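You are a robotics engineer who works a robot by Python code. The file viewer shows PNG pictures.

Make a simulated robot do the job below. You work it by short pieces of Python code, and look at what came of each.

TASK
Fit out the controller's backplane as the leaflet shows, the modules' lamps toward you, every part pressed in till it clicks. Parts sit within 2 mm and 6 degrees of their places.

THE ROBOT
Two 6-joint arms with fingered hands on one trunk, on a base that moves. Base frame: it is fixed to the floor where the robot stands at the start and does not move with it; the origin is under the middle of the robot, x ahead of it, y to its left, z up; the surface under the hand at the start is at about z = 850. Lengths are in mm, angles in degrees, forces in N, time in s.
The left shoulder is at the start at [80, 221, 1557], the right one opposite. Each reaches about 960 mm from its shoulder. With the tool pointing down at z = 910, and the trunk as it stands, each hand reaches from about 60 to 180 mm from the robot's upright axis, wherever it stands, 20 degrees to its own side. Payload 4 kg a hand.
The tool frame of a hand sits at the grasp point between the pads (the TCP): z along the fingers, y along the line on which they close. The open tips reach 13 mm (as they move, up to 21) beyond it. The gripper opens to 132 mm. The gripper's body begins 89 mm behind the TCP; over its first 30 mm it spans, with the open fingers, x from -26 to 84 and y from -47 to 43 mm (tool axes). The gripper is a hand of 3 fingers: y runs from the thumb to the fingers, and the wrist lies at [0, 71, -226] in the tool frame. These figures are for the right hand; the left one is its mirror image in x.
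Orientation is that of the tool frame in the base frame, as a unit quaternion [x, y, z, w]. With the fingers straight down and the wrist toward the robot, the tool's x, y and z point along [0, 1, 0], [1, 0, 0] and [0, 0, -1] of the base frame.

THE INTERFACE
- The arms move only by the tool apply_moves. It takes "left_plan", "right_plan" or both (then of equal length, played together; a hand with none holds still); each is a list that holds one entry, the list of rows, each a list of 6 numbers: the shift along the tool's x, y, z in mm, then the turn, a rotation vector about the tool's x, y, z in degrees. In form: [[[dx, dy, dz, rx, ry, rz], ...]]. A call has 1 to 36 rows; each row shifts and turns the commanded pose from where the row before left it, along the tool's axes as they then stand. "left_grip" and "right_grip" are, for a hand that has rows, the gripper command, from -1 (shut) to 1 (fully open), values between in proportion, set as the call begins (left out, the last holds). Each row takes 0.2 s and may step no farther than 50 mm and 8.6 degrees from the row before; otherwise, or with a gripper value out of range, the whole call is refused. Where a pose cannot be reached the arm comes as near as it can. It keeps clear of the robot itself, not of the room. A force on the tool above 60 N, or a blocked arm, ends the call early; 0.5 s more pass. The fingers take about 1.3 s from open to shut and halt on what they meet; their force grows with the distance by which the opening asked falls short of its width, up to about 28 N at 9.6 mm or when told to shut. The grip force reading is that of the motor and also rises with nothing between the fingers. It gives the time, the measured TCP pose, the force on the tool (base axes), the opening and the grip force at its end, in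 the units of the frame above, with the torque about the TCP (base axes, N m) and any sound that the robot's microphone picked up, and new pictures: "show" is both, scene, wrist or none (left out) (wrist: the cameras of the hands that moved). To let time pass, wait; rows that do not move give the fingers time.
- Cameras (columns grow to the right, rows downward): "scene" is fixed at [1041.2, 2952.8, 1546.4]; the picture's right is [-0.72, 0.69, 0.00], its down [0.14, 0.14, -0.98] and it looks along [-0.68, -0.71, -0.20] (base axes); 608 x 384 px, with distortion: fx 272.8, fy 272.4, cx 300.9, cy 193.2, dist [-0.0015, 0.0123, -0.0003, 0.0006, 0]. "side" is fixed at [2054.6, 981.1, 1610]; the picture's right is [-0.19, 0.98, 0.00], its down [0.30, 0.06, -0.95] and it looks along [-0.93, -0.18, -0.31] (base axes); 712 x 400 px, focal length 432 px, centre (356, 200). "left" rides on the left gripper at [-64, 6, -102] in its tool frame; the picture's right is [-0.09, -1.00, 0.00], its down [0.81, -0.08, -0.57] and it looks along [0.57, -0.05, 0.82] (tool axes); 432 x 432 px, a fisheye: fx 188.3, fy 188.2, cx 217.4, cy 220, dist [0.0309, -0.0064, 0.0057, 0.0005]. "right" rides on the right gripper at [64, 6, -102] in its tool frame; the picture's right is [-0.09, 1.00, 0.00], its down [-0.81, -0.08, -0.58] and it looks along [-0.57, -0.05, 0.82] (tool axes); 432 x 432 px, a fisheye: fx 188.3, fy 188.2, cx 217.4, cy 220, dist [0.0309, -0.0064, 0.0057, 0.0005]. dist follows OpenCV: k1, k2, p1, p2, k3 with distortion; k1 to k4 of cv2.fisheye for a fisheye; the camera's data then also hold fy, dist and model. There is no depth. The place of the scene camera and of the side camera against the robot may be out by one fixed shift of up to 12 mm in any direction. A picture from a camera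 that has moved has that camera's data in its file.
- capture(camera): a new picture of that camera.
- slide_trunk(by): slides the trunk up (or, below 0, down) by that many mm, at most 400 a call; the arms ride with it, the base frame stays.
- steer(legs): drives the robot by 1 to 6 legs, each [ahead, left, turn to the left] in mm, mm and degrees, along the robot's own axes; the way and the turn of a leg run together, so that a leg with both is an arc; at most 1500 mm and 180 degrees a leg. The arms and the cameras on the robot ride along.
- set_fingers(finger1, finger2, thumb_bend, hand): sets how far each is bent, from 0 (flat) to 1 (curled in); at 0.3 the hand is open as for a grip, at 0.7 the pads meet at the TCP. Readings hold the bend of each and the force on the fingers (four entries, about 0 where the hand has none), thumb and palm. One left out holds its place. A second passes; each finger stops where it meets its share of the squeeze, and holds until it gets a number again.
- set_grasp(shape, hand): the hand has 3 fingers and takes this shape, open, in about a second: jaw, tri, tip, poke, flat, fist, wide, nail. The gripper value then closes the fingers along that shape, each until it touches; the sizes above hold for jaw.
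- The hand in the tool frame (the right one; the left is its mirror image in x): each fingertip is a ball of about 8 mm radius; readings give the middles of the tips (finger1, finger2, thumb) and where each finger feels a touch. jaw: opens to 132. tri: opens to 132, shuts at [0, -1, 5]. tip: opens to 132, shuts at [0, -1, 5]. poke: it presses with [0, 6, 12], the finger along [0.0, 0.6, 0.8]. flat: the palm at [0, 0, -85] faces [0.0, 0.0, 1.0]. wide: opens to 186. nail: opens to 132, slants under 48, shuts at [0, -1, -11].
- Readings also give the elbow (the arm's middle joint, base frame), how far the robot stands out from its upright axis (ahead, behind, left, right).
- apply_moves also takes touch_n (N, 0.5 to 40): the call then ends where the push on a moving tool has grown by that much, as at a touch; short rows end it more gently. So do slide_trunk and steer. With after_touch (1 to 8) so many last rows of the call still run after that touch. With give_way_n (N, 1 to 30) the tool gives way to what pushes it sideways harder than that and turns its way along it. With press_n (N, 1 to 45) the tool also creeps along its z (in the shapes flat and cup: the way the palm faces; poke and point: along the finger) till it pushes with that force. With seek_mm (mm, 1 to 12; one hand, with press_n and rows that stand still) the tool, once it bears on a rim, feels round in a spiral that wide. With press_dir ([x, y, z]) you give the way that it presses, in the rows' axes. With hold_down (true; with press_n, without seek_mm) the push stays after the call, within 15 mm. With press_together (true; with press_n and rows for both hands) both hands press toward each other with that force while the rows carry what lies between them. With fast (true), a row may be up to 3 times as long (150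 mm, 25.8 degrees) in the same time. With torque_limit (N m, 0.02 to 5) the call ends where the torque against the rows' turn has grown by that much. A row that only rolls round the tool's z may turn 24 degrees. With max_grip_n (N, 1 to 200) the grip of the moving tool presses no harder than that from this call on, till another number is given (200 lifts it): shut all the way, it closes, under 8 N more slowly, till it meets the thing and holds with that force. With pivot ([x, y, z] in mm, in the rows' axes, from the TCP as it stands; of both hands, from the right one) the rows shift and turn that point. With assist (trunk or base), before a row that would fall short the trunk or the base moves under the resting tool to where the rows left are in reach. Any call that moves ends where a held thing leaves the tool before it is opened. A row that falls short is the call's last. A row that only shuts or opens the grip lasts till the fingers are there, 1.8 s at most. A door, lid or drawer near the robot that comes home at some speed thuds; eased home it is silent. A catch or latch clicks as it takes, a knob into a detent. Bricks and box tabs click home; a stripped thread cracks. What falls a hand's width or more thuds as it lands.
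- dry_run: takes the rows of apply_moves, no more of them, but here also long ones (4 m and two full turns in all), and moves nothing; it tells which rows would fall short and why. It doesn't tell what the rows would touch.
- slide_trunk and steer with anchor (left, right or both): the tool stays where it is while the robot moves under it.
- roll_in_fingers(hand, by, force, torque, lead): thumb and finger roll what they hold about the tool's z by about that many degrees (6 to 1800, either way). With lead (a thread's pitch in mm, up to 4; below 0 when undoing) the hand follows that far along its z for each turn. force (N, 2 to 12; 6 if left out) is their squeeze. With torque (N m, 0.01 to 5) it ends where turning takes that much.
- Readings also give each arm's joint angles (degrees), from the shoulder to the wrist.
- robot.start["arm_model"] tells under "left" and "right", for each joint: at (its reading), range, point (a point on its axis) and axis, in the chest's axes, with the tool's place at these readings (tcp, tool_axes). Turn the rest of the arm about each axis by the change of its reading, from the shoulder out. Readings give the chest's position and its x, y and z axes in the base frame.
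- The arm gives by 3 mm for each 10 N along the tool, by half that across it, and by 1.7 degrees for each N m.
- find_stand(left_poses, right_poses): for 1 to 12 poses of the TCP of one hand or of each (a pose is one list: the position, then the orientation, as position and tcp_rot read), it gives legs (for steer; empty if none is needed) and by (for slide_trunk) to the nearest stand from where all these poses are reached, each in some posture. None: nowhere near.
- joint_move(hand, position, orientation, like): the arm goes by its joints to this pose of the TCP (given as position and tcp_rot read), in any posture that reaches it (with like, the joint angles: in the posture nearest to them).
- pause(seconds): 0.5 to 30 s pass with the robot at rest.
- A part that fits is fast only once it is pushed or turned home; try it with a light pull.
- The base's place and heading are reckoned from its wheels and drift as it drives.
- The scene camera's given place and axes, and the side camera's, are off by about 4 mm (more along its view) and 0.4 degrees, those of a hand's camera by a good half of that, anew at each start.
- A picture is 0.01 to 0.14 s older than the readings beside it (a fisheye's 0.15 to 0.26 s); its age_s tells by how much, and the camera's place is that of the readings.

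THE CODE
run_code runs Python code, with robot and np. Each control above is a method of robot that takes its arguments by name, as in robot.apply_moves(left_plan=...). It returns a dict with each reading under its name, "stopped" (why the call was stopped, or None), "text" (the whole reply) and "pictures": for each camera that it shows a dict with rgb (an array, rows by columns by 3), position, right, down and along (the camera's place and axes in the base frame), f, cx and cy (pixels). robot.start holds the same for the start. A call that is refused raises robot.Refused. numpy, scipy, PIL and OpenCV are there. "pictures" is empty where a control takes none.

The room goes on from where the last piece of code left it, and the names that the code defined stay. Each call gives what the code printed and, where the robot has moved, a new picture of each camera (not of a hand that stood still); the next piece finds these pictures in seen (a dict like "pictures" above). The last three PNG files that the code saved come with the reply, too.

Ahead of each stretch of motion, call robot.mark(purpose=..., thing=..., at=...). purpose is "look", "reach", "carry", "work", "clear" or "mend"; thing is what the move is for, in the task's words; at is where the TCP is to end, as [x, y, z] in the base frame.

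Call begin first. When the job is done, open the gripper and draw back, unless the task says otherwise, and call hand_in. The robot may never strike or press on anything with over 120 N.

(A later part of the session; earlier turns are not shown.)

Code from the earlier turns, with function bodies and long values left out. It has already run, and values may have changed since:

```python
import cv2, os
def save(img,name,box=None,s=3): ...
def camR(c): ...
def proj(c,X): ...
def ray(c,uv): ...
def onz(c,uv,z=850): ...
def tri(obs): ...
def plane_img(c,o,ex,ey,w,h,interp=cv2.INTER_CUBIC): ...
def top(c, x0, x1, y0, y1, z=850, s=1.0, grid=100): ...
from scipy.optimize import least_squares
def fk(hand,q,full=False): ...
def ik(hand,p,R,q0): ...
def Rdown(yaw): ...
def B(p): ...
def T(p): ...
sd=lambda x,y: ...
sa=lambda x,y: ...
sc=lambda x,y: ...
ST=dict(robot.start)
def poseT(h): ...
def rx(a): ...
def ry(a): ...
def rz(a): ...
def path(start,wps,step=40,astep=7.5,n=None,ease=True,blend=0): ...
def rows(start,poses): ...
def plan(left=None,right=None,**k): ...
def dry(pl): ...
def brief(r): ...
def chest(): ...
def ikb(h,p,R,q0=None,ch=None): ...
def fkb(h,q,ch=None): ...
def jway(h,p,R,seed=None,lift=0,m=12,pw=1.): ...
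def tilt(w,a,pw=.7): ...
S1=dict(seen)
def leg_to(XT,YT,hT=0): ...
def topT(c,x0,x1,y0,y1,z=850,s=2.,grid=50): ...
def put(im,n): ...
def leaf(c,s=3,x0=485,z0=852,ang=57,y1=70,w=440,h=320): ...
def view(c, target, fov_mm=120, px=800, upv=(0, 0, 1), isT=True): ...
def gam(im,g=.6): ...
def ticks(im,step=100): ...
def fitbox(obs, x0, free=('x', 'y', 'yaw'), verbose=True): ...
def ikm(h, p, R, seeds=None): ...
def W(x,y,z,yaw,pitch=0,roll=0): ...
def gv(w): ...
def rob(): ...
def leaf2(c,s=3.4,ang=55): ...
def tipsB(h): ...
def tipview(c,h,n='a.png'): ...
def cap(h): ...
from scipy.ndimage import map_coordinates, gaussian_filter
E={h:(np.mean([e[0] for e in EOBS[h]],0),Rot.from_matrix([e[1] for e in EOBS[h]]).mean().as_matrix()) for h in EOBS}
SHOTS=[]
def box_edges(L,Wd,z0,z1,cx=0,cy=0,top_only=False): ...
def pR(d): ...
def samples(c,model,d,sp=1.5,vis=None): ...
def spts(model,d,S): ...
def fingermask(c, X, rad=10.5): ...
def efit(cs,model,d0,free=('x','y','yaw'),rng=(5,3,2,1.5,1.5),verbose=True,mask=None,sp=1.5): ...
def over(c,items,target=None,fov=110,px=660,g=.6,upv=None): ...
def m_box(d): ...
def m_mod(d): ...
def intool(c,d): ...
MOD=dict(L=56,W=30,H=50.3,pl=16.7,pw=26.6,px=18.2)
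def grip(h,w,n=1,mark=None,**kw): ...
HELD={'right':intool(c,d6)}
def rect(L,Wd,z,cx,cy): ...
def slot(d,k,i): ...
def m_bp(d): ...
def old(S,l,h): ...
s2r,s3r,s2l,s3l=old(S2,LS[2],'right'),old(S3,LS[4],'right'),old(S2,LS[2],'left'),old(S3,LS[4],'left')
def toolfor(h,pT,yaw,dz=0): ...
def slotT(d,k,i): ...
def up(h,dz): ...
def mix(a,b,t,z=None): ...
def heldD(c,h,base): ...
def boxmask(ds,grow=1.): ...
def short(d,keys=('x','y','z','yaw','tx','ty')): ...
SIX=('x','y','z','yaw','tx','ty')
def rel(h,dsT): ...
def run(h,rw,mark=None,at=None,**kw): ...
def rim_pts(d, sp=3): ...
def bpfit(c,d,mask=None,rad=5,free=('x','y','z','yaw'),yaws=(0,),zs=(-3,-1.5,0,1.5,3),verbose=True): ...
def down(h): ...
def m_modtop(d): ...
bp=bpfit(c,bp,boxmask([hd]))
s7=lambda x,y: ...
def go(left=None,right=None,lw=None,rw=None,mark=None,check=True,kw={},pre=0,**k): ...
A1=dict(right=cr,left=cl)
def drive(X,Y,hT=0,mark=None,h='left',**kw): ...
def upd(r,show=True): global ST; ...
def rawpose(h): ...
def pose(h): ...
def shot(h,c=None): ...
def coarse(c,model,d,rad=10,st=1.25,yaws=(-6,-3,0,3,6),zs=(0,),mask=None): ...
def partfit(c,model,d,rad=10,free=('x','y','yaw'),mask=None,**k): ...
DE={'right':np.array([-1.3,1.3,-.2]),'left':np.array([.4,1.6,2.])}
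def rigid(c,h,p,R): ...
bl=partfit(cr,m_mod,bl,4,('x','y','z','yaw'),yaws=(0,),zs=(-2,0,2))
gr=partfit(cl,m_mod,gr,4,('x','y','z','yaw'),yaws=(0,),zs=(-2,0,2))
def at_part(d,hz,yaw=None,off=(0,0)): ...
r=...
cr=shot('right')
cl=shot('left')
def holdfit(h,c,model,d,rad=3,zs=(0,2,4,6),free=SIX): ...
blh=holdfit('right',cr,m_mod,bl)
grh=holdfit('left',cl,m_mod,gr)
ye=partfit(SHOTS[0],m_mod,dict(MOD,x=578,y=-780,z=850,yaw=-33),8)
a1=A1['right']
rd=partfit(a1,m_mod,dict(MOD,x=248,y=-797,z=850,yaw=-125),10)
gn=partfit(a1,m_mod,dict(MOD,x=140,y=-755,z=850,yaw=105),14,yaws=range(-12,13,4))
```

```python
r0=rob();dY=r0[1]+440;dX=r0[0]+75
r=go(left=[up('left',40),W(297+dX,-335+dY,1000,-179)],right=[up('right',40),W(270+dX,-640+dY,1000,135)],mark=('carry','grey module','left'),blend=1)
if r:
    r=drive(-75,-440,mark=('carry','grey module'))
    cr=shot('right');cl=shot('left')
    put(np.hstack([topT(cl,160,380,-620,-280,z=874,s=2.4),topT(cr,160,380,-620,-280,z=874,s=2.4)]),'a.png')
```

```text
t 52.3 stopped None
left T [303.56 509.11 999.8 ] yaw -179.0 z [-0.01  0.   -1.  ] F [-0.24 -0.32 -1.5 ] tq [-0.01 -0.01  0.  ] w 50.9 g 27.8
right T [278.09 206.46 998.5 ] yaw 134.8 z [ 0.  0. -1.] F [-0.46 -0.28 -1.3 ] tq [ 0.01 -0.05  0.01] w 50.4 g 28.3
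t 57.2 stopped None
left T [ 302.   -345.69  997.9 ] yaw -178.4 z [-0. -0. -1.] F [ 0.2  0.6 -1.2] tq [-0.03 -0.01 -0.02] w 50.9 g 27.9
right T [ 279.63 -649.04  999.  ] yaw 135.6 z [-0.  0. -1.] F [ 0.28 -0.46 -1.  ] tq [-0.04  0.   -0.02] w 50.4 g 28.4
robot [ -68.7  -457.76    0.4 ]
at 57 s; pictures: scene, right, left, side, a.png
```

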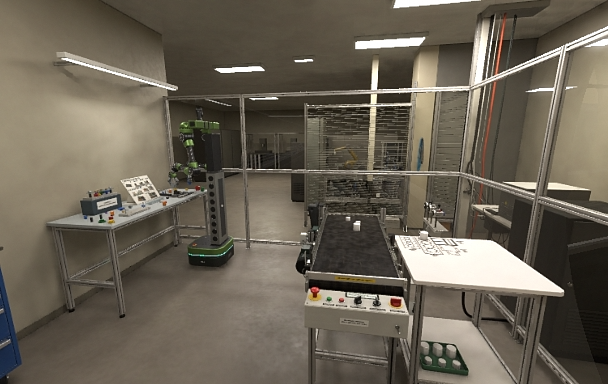

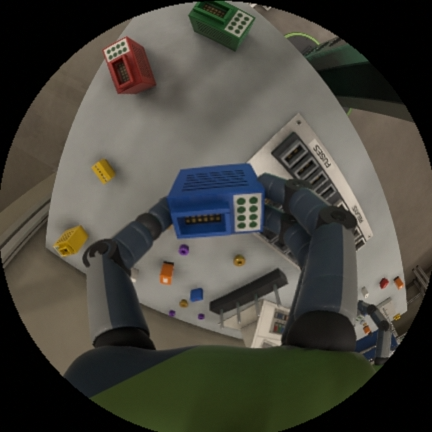

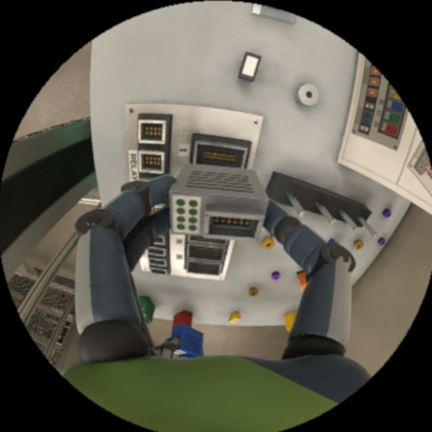

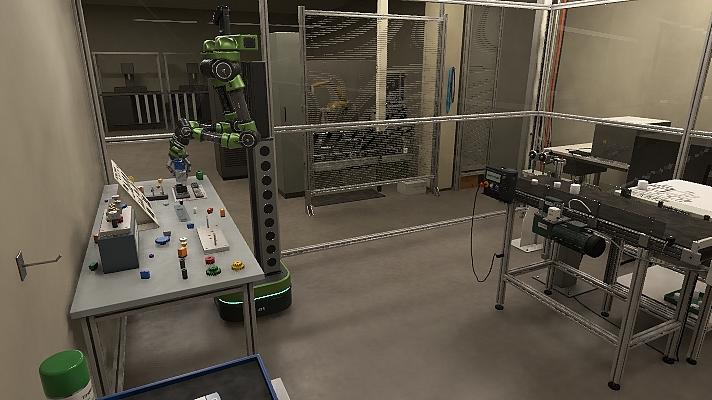

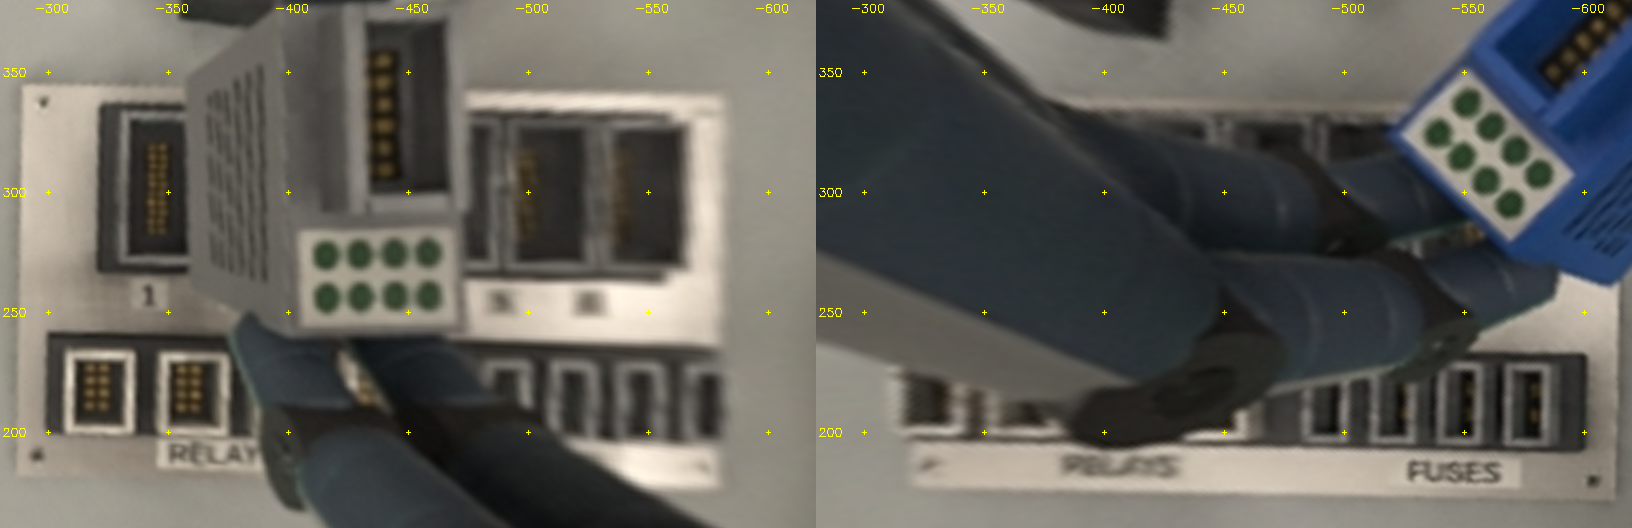

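```python
def edata(c,model,d,rg,mask,sp):
    if 'sq' not in c: c['sq']=gaussian_filter(np.sqrt(c['rgb'].astype(float)+4),(.6,.6,0))
    im=c['sq']
    S=samples(c,model,d,sp);X,D=spts(model,d,S);ok=~fingermask(c,X,12)
    if mask is not None: ok&=~mask(c,X)
    u=proj(c,X);tn=proj(c,X+D*.5)-u;tn/=np.linalg.norm(tn,axis=1)[:,None]+1e-9;n=np.c_[-tn[:,1],tn[:,0]]
    ok&=np.hypot(u[:,0]-216,u[:,1]-216)<205
    s=np.arange(-rg-.5,rg+.51,.25);prof=0
    for k in (-1,0,1):
        q=u[:,None]+n[:,None]*s[None,:,None]+tn[:,None]*k
        prof=prof+np.stack([map_coordinates(im[...,ch],[q[...,1],q[...,0]],order=1,mode='nearest') for ch in range(3)],-1)/3
    g=np.linalg.norm(prof[:,4:]-prof[:,:-4],axis=-1);ss=s[2:-2]
    j=np.argmax(g*np.exp(-.5*(ss/rg)**2),1);ii=np.arange(len(j))
    for _ in range(3):
        jp=np.clip(j+1,0,len(ss)-1);jm=np.clip(j-1,0,len(ss)-1)
        j=np.where(g[ii,jp]>g[ii,j],jp,np.where(g[ii,jm]>g[ii,j],jm,j))
    gm=g[ii,j];ok&=(gm>.25)&(j>0)&(j<len(ss)-1)
    wv=np.clip(g-.6*gm[:,None],0,None)*(np.abs(ss[None]-ss[j][:,None])<=1.01);off=(wv*ss).sum(1)/(wv.sum(1)+1e-9)
    return (c,S[ok],(u+n*off[:,None])[ok],n[ok],np.sqrt(np.clip(gm[ok],0,1.5)))
def bundle(views,model,shared,keys,pk=('x','y','z','yaw'),rng=(1.2,1,1),sp=3):
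    # views: (cam, pose dict, mask)
    sh=dict(shared);ps=[{k:v[1][k] for k in SIX if k in v[1]} for v in views]
    for rg in rng:
        data=[edata(v[0],model,dict(sh,**p),rg,v[2],sp) for v,p in zip(views,ps)]
        def f(x):
            sh.update(zip(keys,x));out=[]
            for i,(p,(c,S,m,n,w)) in enumerate(zip(ps,data)):
                p.update(zip(pk,x[len(keys)+i*len(pk):]));out.append(((proj(c,spts(model,dict(sh,**p),S)[0])-m)*n).sum(1)*w)
            return np.concatenate(out)
        s=least_squares(f,[sh[k] for k in keys]+[p[k] for p in ps for k in pk],loss='cauchy',f_scale=.4,max_nfev=15);f(s.x)
    print({k:round(float(sh[k]),2) for k in keys},np.median(np.abs(s.fun)).round(3));print([short(p) for p in ps])
    return sh,ps
def inslot(bp,i,base=None): 
    q=slotT(bp,'m',i);return dict(MOD,x=q[0],y=q[1],z=q[2]-10,yaw=180+bp['yaw'],H=58)
USE=dict(m=range(6),r=range(4),f=range(4))
grh=efit(cl,m_mod,heldD(cl,'left',MOD),SIX,rng=(1.8,1.3,1.1),verbose=False);HELD['left']=intool(cl,grh);print(HELD['left'][0])
g0=dict(bp,x=300,y=-447,z=874,yaw=-1)
ml=boxmask([dict(grh,H=58),inslot(g0,1)],2)
bpl=bpfit(cl,g0,ml,rad=5,yaws=(-1,0,1),zs=(-2,0,2))
cA=[s for s in SHOTS if s['hand']=='right' and abs(s['tool'][0][2]-930.9)<1.2 and abs(T(s['tool'][0])[1]+389)<3][0]
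mA=boxmask([dict(MOD,x=296.7,y=-389.3,z=891.4,yaw=179.5,H=58)],2)
pA=bpfit(cA,dict(bp,x=297.5,y=-450,z=874.9),mA,rad=2)
p2=bpfit(s2r,dict(bp,x=294.3,y=-451.4,z=874),None,rad=2)
p3=bpfit(s3r,dict(bp,x=296,y=-449.7,z=874),None,rad=2)
m1=boxmask([inslot(p3,1)],2);p1=bpfit(a1,dict(p3),m1,rad=4)
sh,ps=bundle([(cl,bpl,ml),(cA,pA,mA),(s2r,p2,None),(s3r,p3,None),(a1,p1,m1)],m_bp,bp,['rx','ry','rp','rz','fy','fp','fz'])
bp=dict(sh,**ps[0])
put(over(cl,[(m_bp,bp),(m_mod,grh)],target=[265,-400,874],fov=260,px=1100,upv=(0,-1,0)),'a.png')
```

```text
[-0.74  0.83 41.19]
bp {'x': 300.19, 'y': -449.04, 'z': 872.65, 'yaw': -0.99} coarse (np.float64(1.6420806600537243), array([ 0., -2.,  0.]), 0)
bp {'x': 297.54, 'y': -450.02, 'z': 874.9, 'yaw': -1.16} coarse (np.float64(3.3328925184693956), array([0., 0., 0.]), 0)
bp {'x': 293.75, 'y': -451.45, 'z': 876.14, 'yaw': -1.24} coarse (np.float64(2.9076817371440535), array([-1.,  0.,  3.]), 0)
bp {'x': 296.01, 'y': -449.68, 'z': 874.11, 'yaw': -1.14} coarse (np.float64(3.276206482296838), array([0., 0., 0.]), 0)
bp {'x': 296.65, 'y': -452.06, 'z': 874.63, 'yaw': -0.98} coarse (np.float64(2.139552715935312), array([ 1. , -3. ,  1.5]), 0)
{'rx': -86.8, 'ry': 64.85, 'rp': 39.99, 'rz': -3.52, 'fy': -86.82, 'fp': 27.89, 'fz': -1.38} 0.197
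[{'x': 300.01, 'y': -448.96, 'z': 872.64, 'yaw': -1.03}, {'x': 297.51, 'y': -450.03, 'z': 874.92, 'yaw': -1.14}, {'x': 293.51, 'y': -451.52, 'z': 876.27, 'yaw': -1.17}, {'x': 295.94, 'y': -449.79, 'z': 874.37, 'yaw': -1.08}, {'x': 296.19, 'y': -452.64, 'z': 875.12, 'yaw': -0.91}]
at 57 s; pictures: a.png
```

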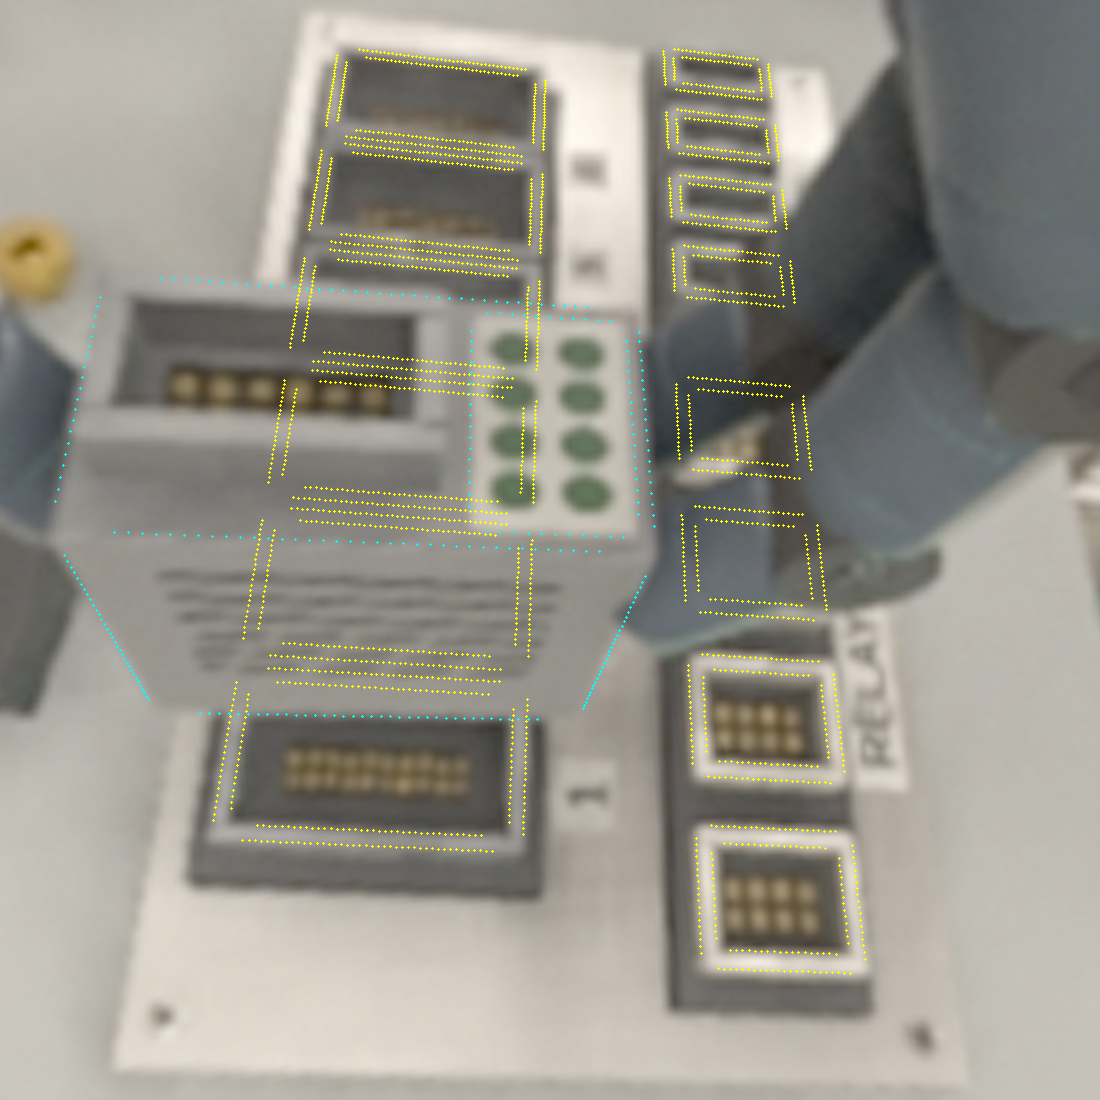

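```python
bp.update(rx=-87,ry=65,rp=40,rz=-3.7,fy=-87,fp=28,fz=-1.6)
FILLED=[1]
tg=toolfor('left',slotT(bp,'m',0),180+bp['yaw'],7)
r=go(left=[(tg[0]+[0,0,50],tg[1]),tg],mark=('carry','grey module'),step=25)
def modcheck(h,i,show=True):
    global bp
    c=shot(h)
    hd=efit(c,m_mod,heldD(c,h,MOD),SIX,rng=(1.6,1.2,1),verbose=False);old=HELD[h][0];HELD[h]=intool(c,hd);print('held',short(hd),HELD[h][0],'was',old)
    m=boxmask([dict(hd,H=58)]+[inslot(bp,j) for j in FILLED],1.5)
    bp=bpfit(c,bp,m,rad=3)
    e=slotT(bp,'m',i)-[hd['x'],hd['y'],hd['z']];print('to go',e,'yaw',(bp['yaw']+180-hd['yaw']+180)%360-180)
    if show: put(over(c,[(m_bp,bp),(m_mod,hd)],target=slotT(bp,'m',i)+[-30,0,0],fov=190,px=1000,upv=T(-c['tool'][1][:,0]*(1 if h=='right' else -1))),'a.png')
    return c,hd,e
c,hd,e=modcheck('left',0)
```

```text
t 58.7 stopped None
left T [ 301.93 -351.63  921.7 ] yaw 179.1 z [-0.02 -0.01 -1.  ] F [-0.02 -0.36 -1.2 ] tq [-0.01  0.04  0.02] w 50.9 g 28.1
right T [ 279.79 -650.16  998.4 ] yaw 135.6 z [ 0.  0. -1.] F [ 0.2 -0.9 -0.9] tq [-0.04  0.01  0.04] w 50.4 g 27.4
held {'x': 300.02, 'y': -351.23, 'z': 880.27, 'yaw': 178.76, 'tx': -0.06, 'ty': -0.48} [-0.92  0.97 41.16] was [-0.74  0.83 41.19]
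bp {'x': 298.51, 'y': -451.87, 'z': 871.64, 'yaw': -1.19} coarse (np.float64(1.387464892712835), array([-2., -3.,  0.]), 0)
to go [ 0.57 -0.66 -8.62] yaw 0.04517856671898812
at 59 s; pictures: scene, left, side, a.png
```

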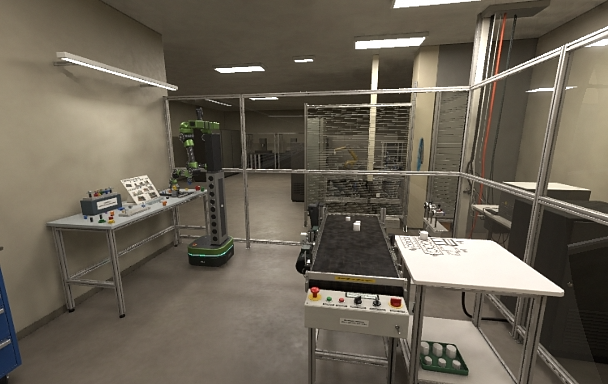

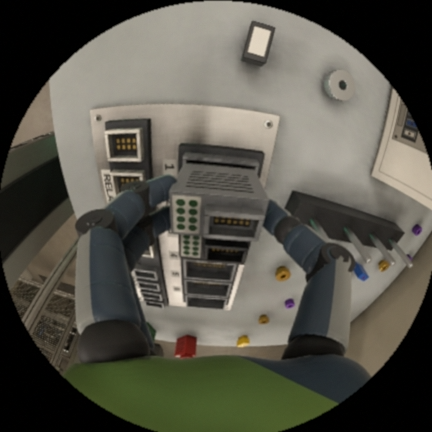

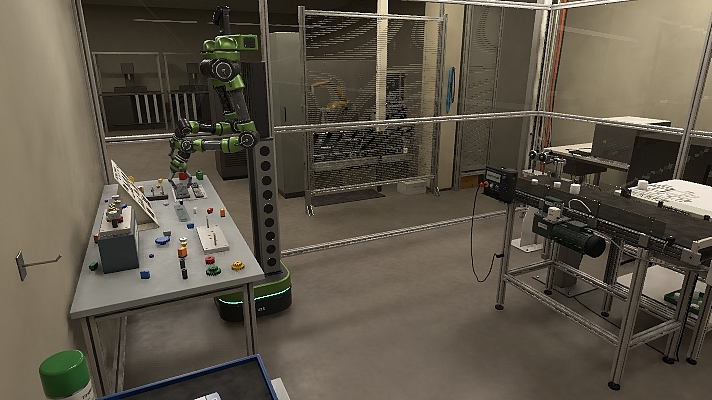

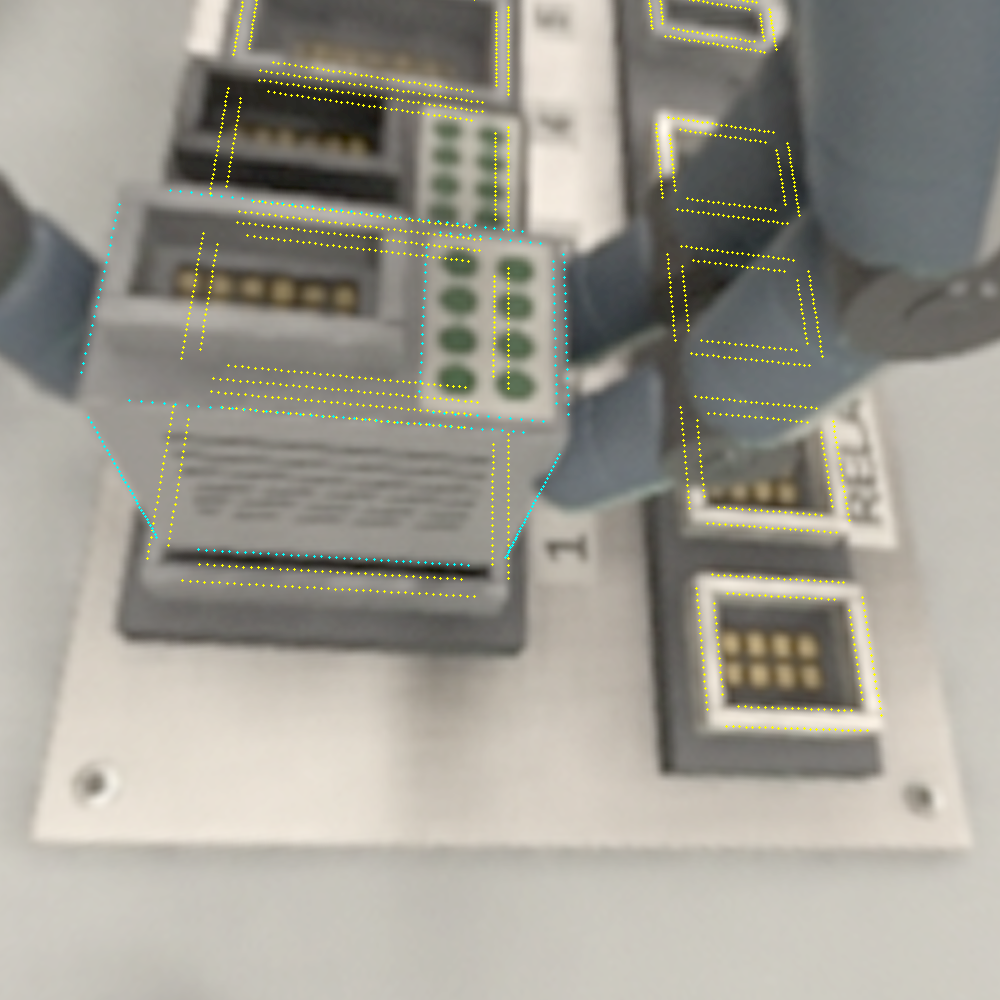

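```python
def lower(h,e,name,extra=6,dyaw=0,tn=5):
    gap=-e[2];rw=rel(h,[[e[0],e[1],-max(0,min(gap-4,6))]]);left=gap-max(0,min(gap-4,6))+extra
    if dyaw: rw[0][3:]=[float(v) for v in pose(h)[1].T@np.array([0,0,dyaw])]
    n=int(np.ceil(left/2));rw+=rel(h,[[0,0,-left/n]]*n);z0=pose(h)[0][2]
    r=run(h,rw,mark=('carry',name),touch_n=tn);print('went down %.1f of gap %.1f'%(z0-rawpose(h)[0][2],gap));return r
def press(h,name,F=20,n=7,**kw):
    z0=pose(h)[0][2]
    r=run(h,[[0]*6]*n,mark=('work',name),at=pose(h)[0]+[0,0,-8],press_n=F,press_dir=down(h),**kw);print('sank %.1f'%(z0-rawpose(h)[0][2]),r.get(h+'_mean force'));return r
r=lower('left',e,'grey module')
r=press('left','grey module')
def seated(h,i):
    global bp
    c=shot(h);h0=heldD(c,h,MOD)
    hd=coarse(c,m_modtop,h0,2,st=.7,yaws=(0,),zs=(-1,0,1,2,3))
    hd=efit(c,m_modtop,hd,SIX,rng=(1.3,1.1,1),verbose=False);print('held',short(hd),intool(c,hd)[0])
    bp=bpfit(c,bp,boxmask([dict(hd,H=58)]+[inslot(bp,j) for j in FILLED],1.5),rad=3);print('slot - part',slotT(bp,'m',i)-[hd['x'],hd['y'],hd['z']])
    put(over(c,[(m_modtop,hd)],fov=150,px=700),'a.png');return c
c=seated('left',0)
```

```text
t 60.2 stopped stopped in row 5 (left hand): the force on the tool changed by as much as was asked; the commanded pose now lies on the row's line, as far along as the tool got
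left T [ 303.31 -351.79  914.8 ] yaw 179.1 z [-0.02 -0.01 -1.  ] F [ 0.16  1.38 -2.6 ] tq [ 0.03 -0.01  0.  ] w 50.9 g 27.3
right T [ 279.99 -650.06  998.3 ] yaw 135.6 z [ 0.  0. -1.] F [ 0.5  0.5 -0.8] tq [-0.01 -0.01 -0.02] w 50.4 g 28.1
  >> stopped in row 5 (left hand): the force on the tool changed by as much as was asked; the commanded pose now lies on the row's line, as far along as the tool got
went down 6.6 of gap 8.6
t 61.8 stopped None
left T [ 304.63 -353.53  908.2 ] yaw 179.1 z [-0.02 -0.01 -1.  ] F [-3.76  1.32 16.8 ] tq [0.1  0.19 0.03] w 51.1 g 27.7
right T [ 277.55 -648.98  999.4 ] yaw 135.5 z [ 0.  0. -1.] F [-0.08  0.06 -0.6 ] tq [-0.02 -0.01  0.01] w 50.4 g 27.9
sank 6.6 [-0.38, 2.87, 12.04]
held {'x': 304.06, 'y': -355.23, 'z': 869.27, 'yaw': 180.56, 'tx': 2.17, 'ty': 1.67} [ 1.93 -0.81 39.35]
bp {'x': 300.08, 'y': -451.26, 'z': 873.09, 'yaw': -0.83} coarse (np.float64(1.1315970301776392), array([2., 1., 3.]), 0)
slot - part [-2.53  3.96  3.82]
at 62 s; pictures: scene, left, side, a.png
```

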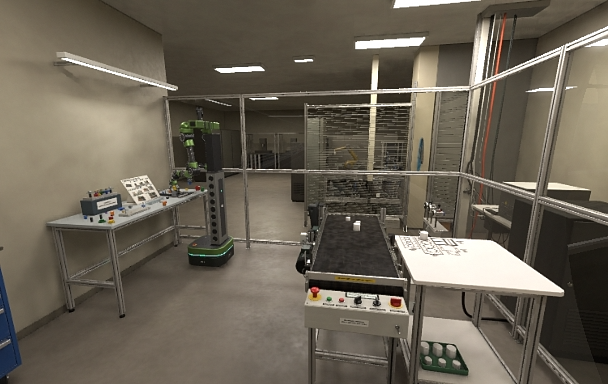

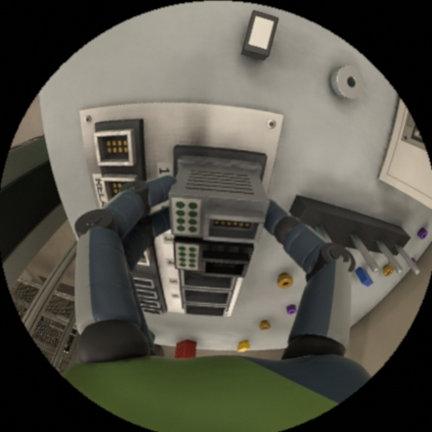

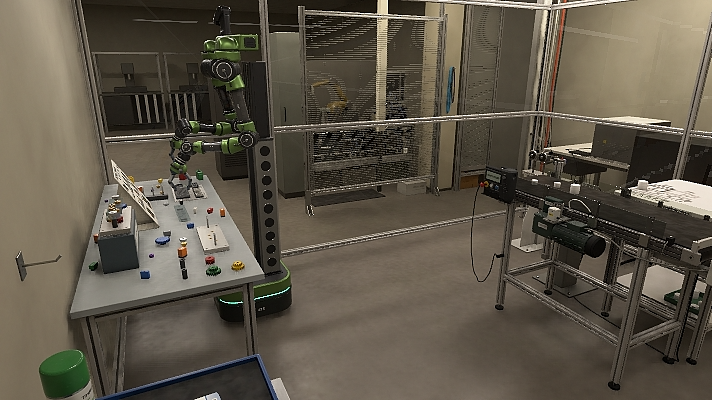

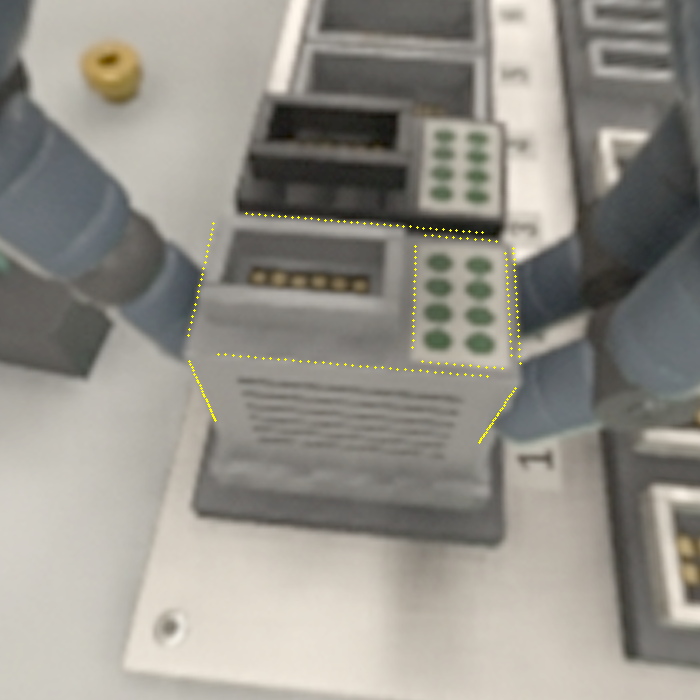

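```python
h0=heldD(c,'left',MOD);print(short(h0))
hd=efit(c,m_modtop,h0,SIX,rng=(1.3,1.1,1),verbose=False);print(short(hd),intool(c,hd)[0])
blk=partfit(c,m_modtop,dict(inslot(bp,1),H=50.3),3,('x','y','z'),mask=boxmask([dict(hd,H=58)],1),yaws=(0,),zs=(-2,0,2));print(slotT(bp,'m',1))
put(over(c,[(m_bp,bp),(m_modtop,hd),(m_modtop,blk)],target=slotT(bp,'m',0)+[-30,0,0],fov=190,px=1200,upv=(0,-1,0)),'a.png')
print(ST['left_finger forces'],ST['left_touch'])
```

```text
{'x': 302.3, 'y': -352.36, 'z': 867.47, 'yaw': 178.83, 'tx': -0.13, 'ty': -0.32}
{'x': 301.72, 'y': -350.4, 'z': 867.41, 'yaw': 178.72, 'tx': -1.98, 'ty': -0.92} [-2.87  1.58 41.23]
fit {'x': 301.72, 'y': -392.25, 'z': 864.29, 'yaw': 179.17}
[ 300.95 -391.26  873.09]
[16.5, 15.4, 0.1, 0.0, 28.0, 0.1] [[-11.0, 30.5, 5.0], [12.2, 29.9, 5.1], [0.1, -25.9, 2.9]]
at 62 s; pictures: a.png
```

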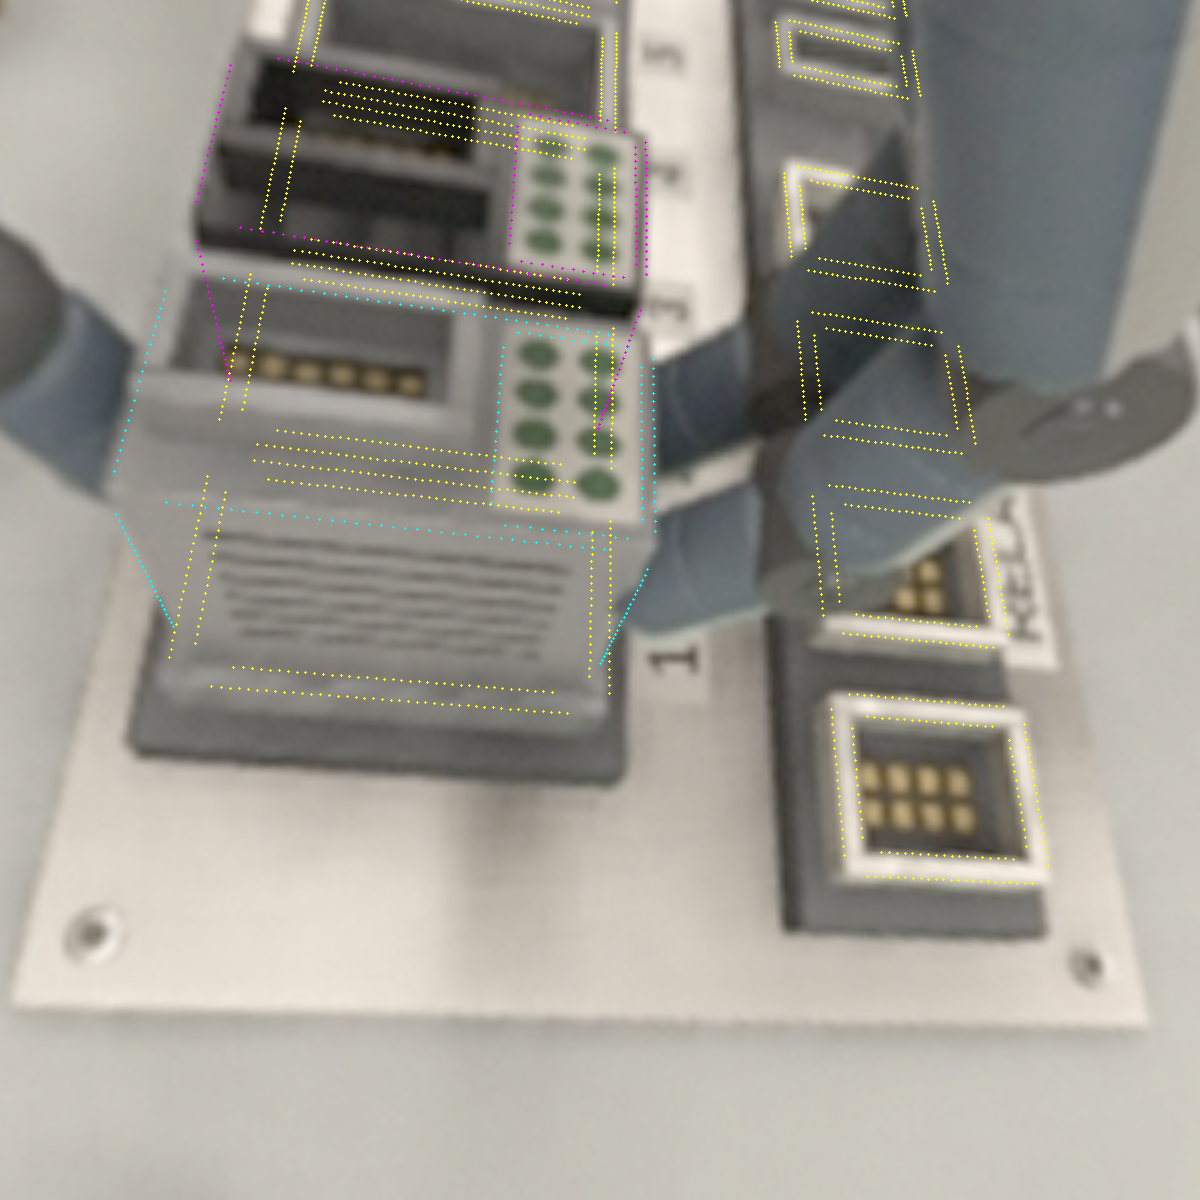

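```python
r=press('left','grey module',F=28,n=8)
```

```text
t 63.7 stopped None
left T [ 303.93 -352.63  905.3 ] yaw 179.1 z [-0.01 -0.01 -1.  ] F [-2.49  4.86 26.9 ] tq [0.01 0.23 0.02] w 52.0 g 28.1
right T [ 277.99 -650.06  998.  ] yaw 135.5 z [ 0. -0. -1.] F [-0.82 -0.26 -1.6 ] tq [-0.01 -0.01  0.01] w 50.4 g 28.0
  >> heard: snap
sank 3.3 [2.2, 4.2, 21.87]
at 64 s; pictures: scene, left, side
```

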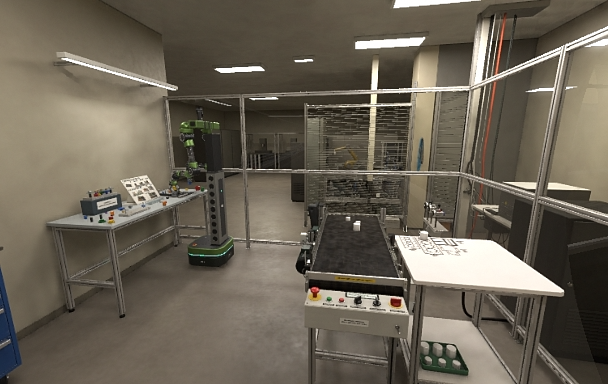

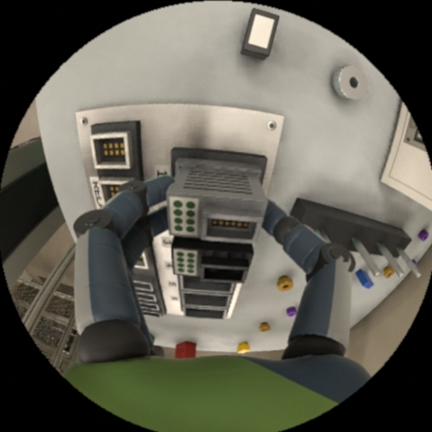

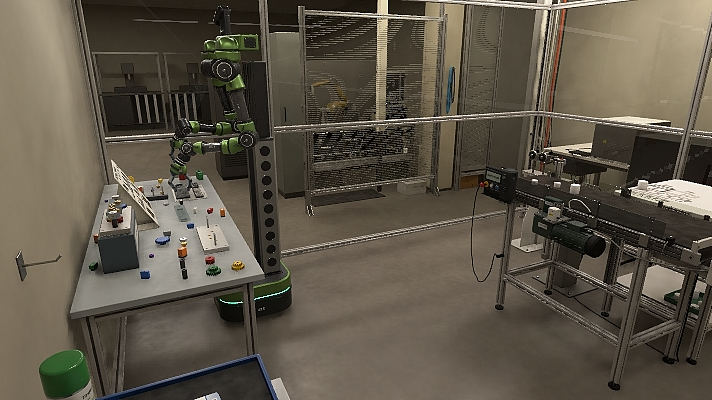

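```python
FILLED=[0,1]
def go(left=None,right=None,lw=None,rw=None,mark=None,check=True,kw={},release=None,**k):
    pl=plan(left=left,right=right,**k)
    if release:
        for key in pl:
            h=key[:-5];F=np.array(ST[h+'_force'])
            d=np.array([F[0]/5,F[1]/5,F[2]/2.3]) if h==release else np.zeros(3)
            pl[key]=[[[float(v) for v in np.r_[pose(h)[1].T@d,0,0,0]],[0.]*6]+pl[key][0]]
    if check:
        d=robot.dry_run(**pl)
        if not d['text'].startswith('every row'):
            print('NOT MOVED',d['text']);return None
    if lw is not None: pl['left_grip']=gv(lw)
    if rw is not None: pl['right_grip']=gv(rw)
    if mark:
        w=(right or left) if len(mark)<3 else dict(left=left,right=right)[mark[2]]
        robot.mark(purpose=mark[0],thing=mark[1],at=[float(v) for v in w[-1][0]])
    r=upd(robot.apply_moves(**pl,**kw),False);brief(r)
    for l in r['text'].split('\n'):
        if not l.startswith(('clock','left_','right_','trunk','robot x','stands','chest','left joints','right joints')): print('  >>',l)
    return r
al=pose('left');tl=W(310,-170,990,-120);tg=toolfor('right',slotT(bp,'m',3),180+bp['yaw'],9);a=pose('right')
r=go(left=[up('left',45),mix(al,tl,.3,975),tl],right=[mix(a,tg,.85,975),(tg[0]+[0,0,25],tg[1]),tg],lw=76,release='left',mark=('carry','blue module'),blend=.7)
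c,hd,e=modcheck('right',3)
```

```text
t 66.8 stopped None
left T [ 309.92 -166.66  990.8 ] yaw -120.0 z [-0. -0. -1.] F [-0.16  0.12 -0.7 ] tq [ 0.02 -0.01  0.01] w 75.5 g 0.2
right T [ 301.03 -470.35  924.  ] yaw 179.3 z [-0.02 -0.01 -1.  ] F [ 0.34  0.62 -1.4 ] tq [ 0.04  0.01 -0.02] w 50.4 g 28.2
held {'x': 299.88, 'y': -470.66, 'z': 882.68, 'yaw': 179.12, 'tx': 0.12, 'ty': -0.12} [-0.61 -0.32 41.25] was [-0.7   0.03 41.35]
bp {'x': 299.7, 'y': -449.19, 'z': 874.13, 'yaw': -1.1} coarse (np.float64(2.947797152018999), array([0. , 2. , 1.5]), 0)
to go [-0.56  1.47 -8.54] yaw -0.21932049396903608
at 67 s; pictures: scene, right, left, side, a.png
```

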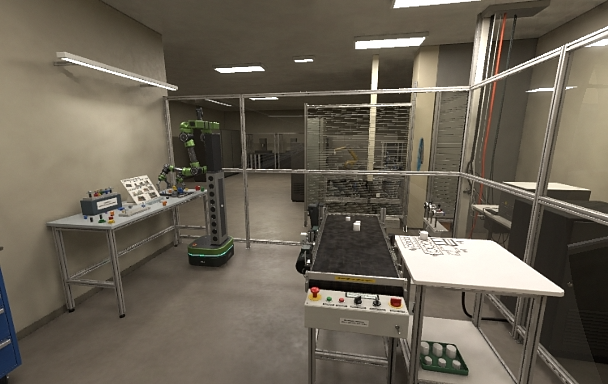

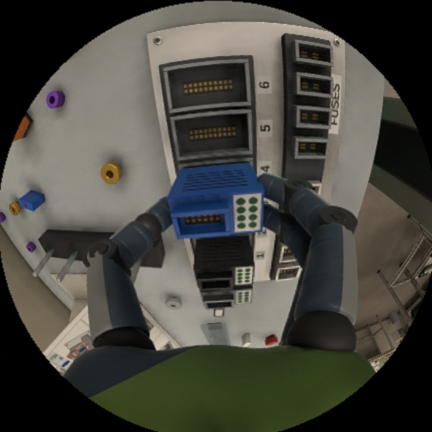

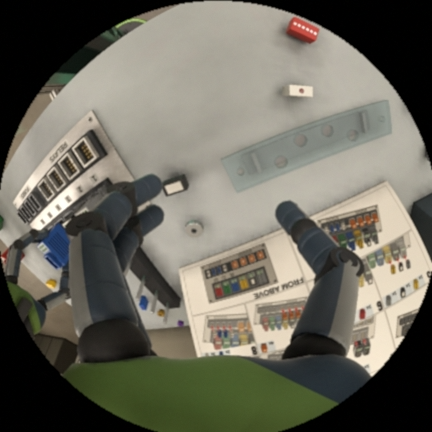

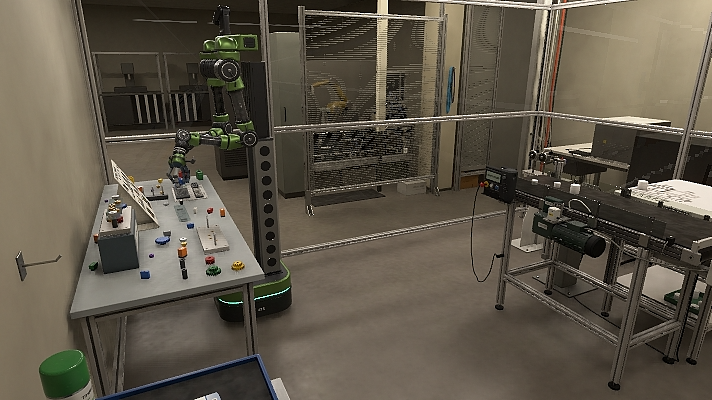

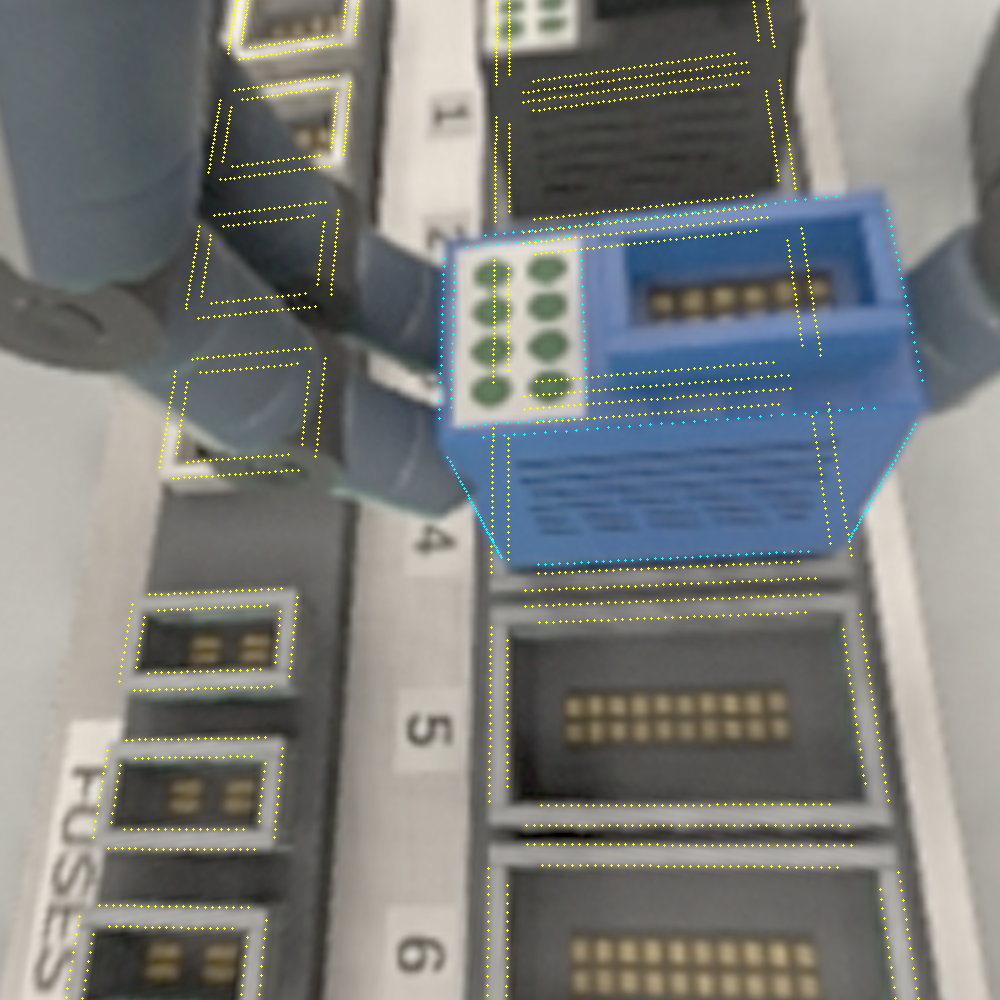

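```python
r=lower('right',e,'blue module',dyaw=-.2)
r=press('right','blue module',F=26,n=9)
```

```text
t 68.7 stopped stopped in row 6 (right hand): the force on the tool changed by as much as was asked; the commanded pose now lies on the row's line, as far along as the tool got
left T [ 310.08 -166.78  990.5 ] yaw -120.0 z [-0. -0. -1.] F [-0.34  0.38  0.2 ] tq [ 0.   -0.01  0.04] w 75.5 g 0.0
right T [ 300.63 -469.05  913.6 ] yaw 178.7 z [-0.02 -0.   -1.  ] F [-0.26 -0.68 -1.2 ] tq [-0.04 -0.01  0.01] w 50.7 g 28.4
  >> stopped in row 6 (right hand): the force on the tool changed by as much as was asked; the commanded pose now lies on the row's line, as far along as the tool got
went down 10.3 of gap 8.5
t 70.6 stopped None
left T [ 307.79 -168.18  990.4 ] yaw -120.0 z [-0.  0. -1.] F [-0.4 -1.2  0.8] tq [-0.02 -0.02 -0.01] w 75.5 g 0.0
right T [ 301.05 -468.49  904.7 ] yaw 178.8 z [-0.02 -0.   -1.  ] F [-3.61 -5.16 23.2 ] tq [-0.06  0.23  0.05] w 51.7 g 27.7
  >> heard: snap
sank 8.9 [-3.58, 0.62, 14.83]
at 71 s; pictures: scene, right, side
```

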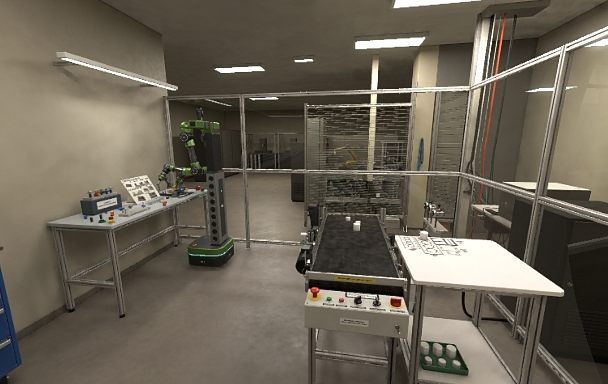

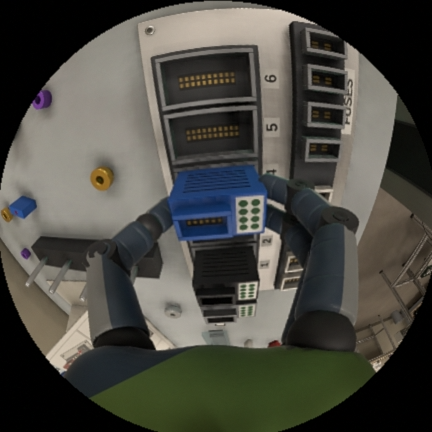

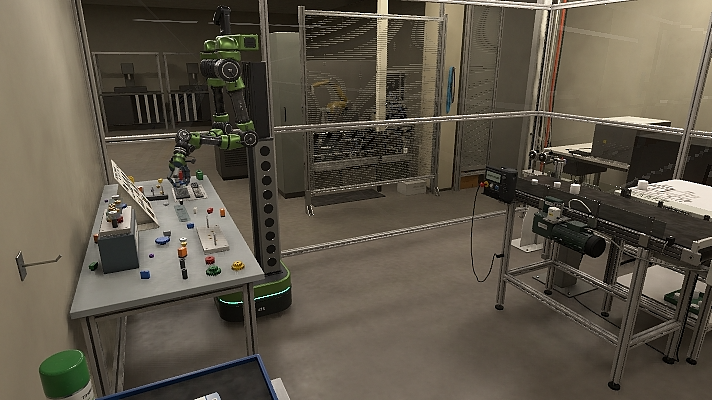

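```python
FILLED=[0,1,3]
def planeY(c,Y,x0=-500,x1=800,z0=0,z1=1300,s=.55):
    im=plane_img(c,B([x1,Y,z1]),B([-1/s,0,0]),[0,0,-1/s],int((x1-x0)*s),int((z1-z0)*s)).copy();im=gam(im,.7)
    for z in range(z0,z1,100): cv2.putText(im,str(z),(2,int((z1-z)*s)+4),0,.4,(255,255,0),1)
    for x in range(x0,x1,100): cv2.putText(im,str(x),(int((x1-x)*s)-10,12),0,.35,(255,255,0),1)
    return im
put(np.vstack([np.hstack([planeY(S1['side'],-900),planeY(S1['scene'],-900)]),np.hstack([planeY(a1,-900),planeY(SHOTS[0],-900)])]),'a.png')
```

```text
at 71 s; pictures: a.png
```

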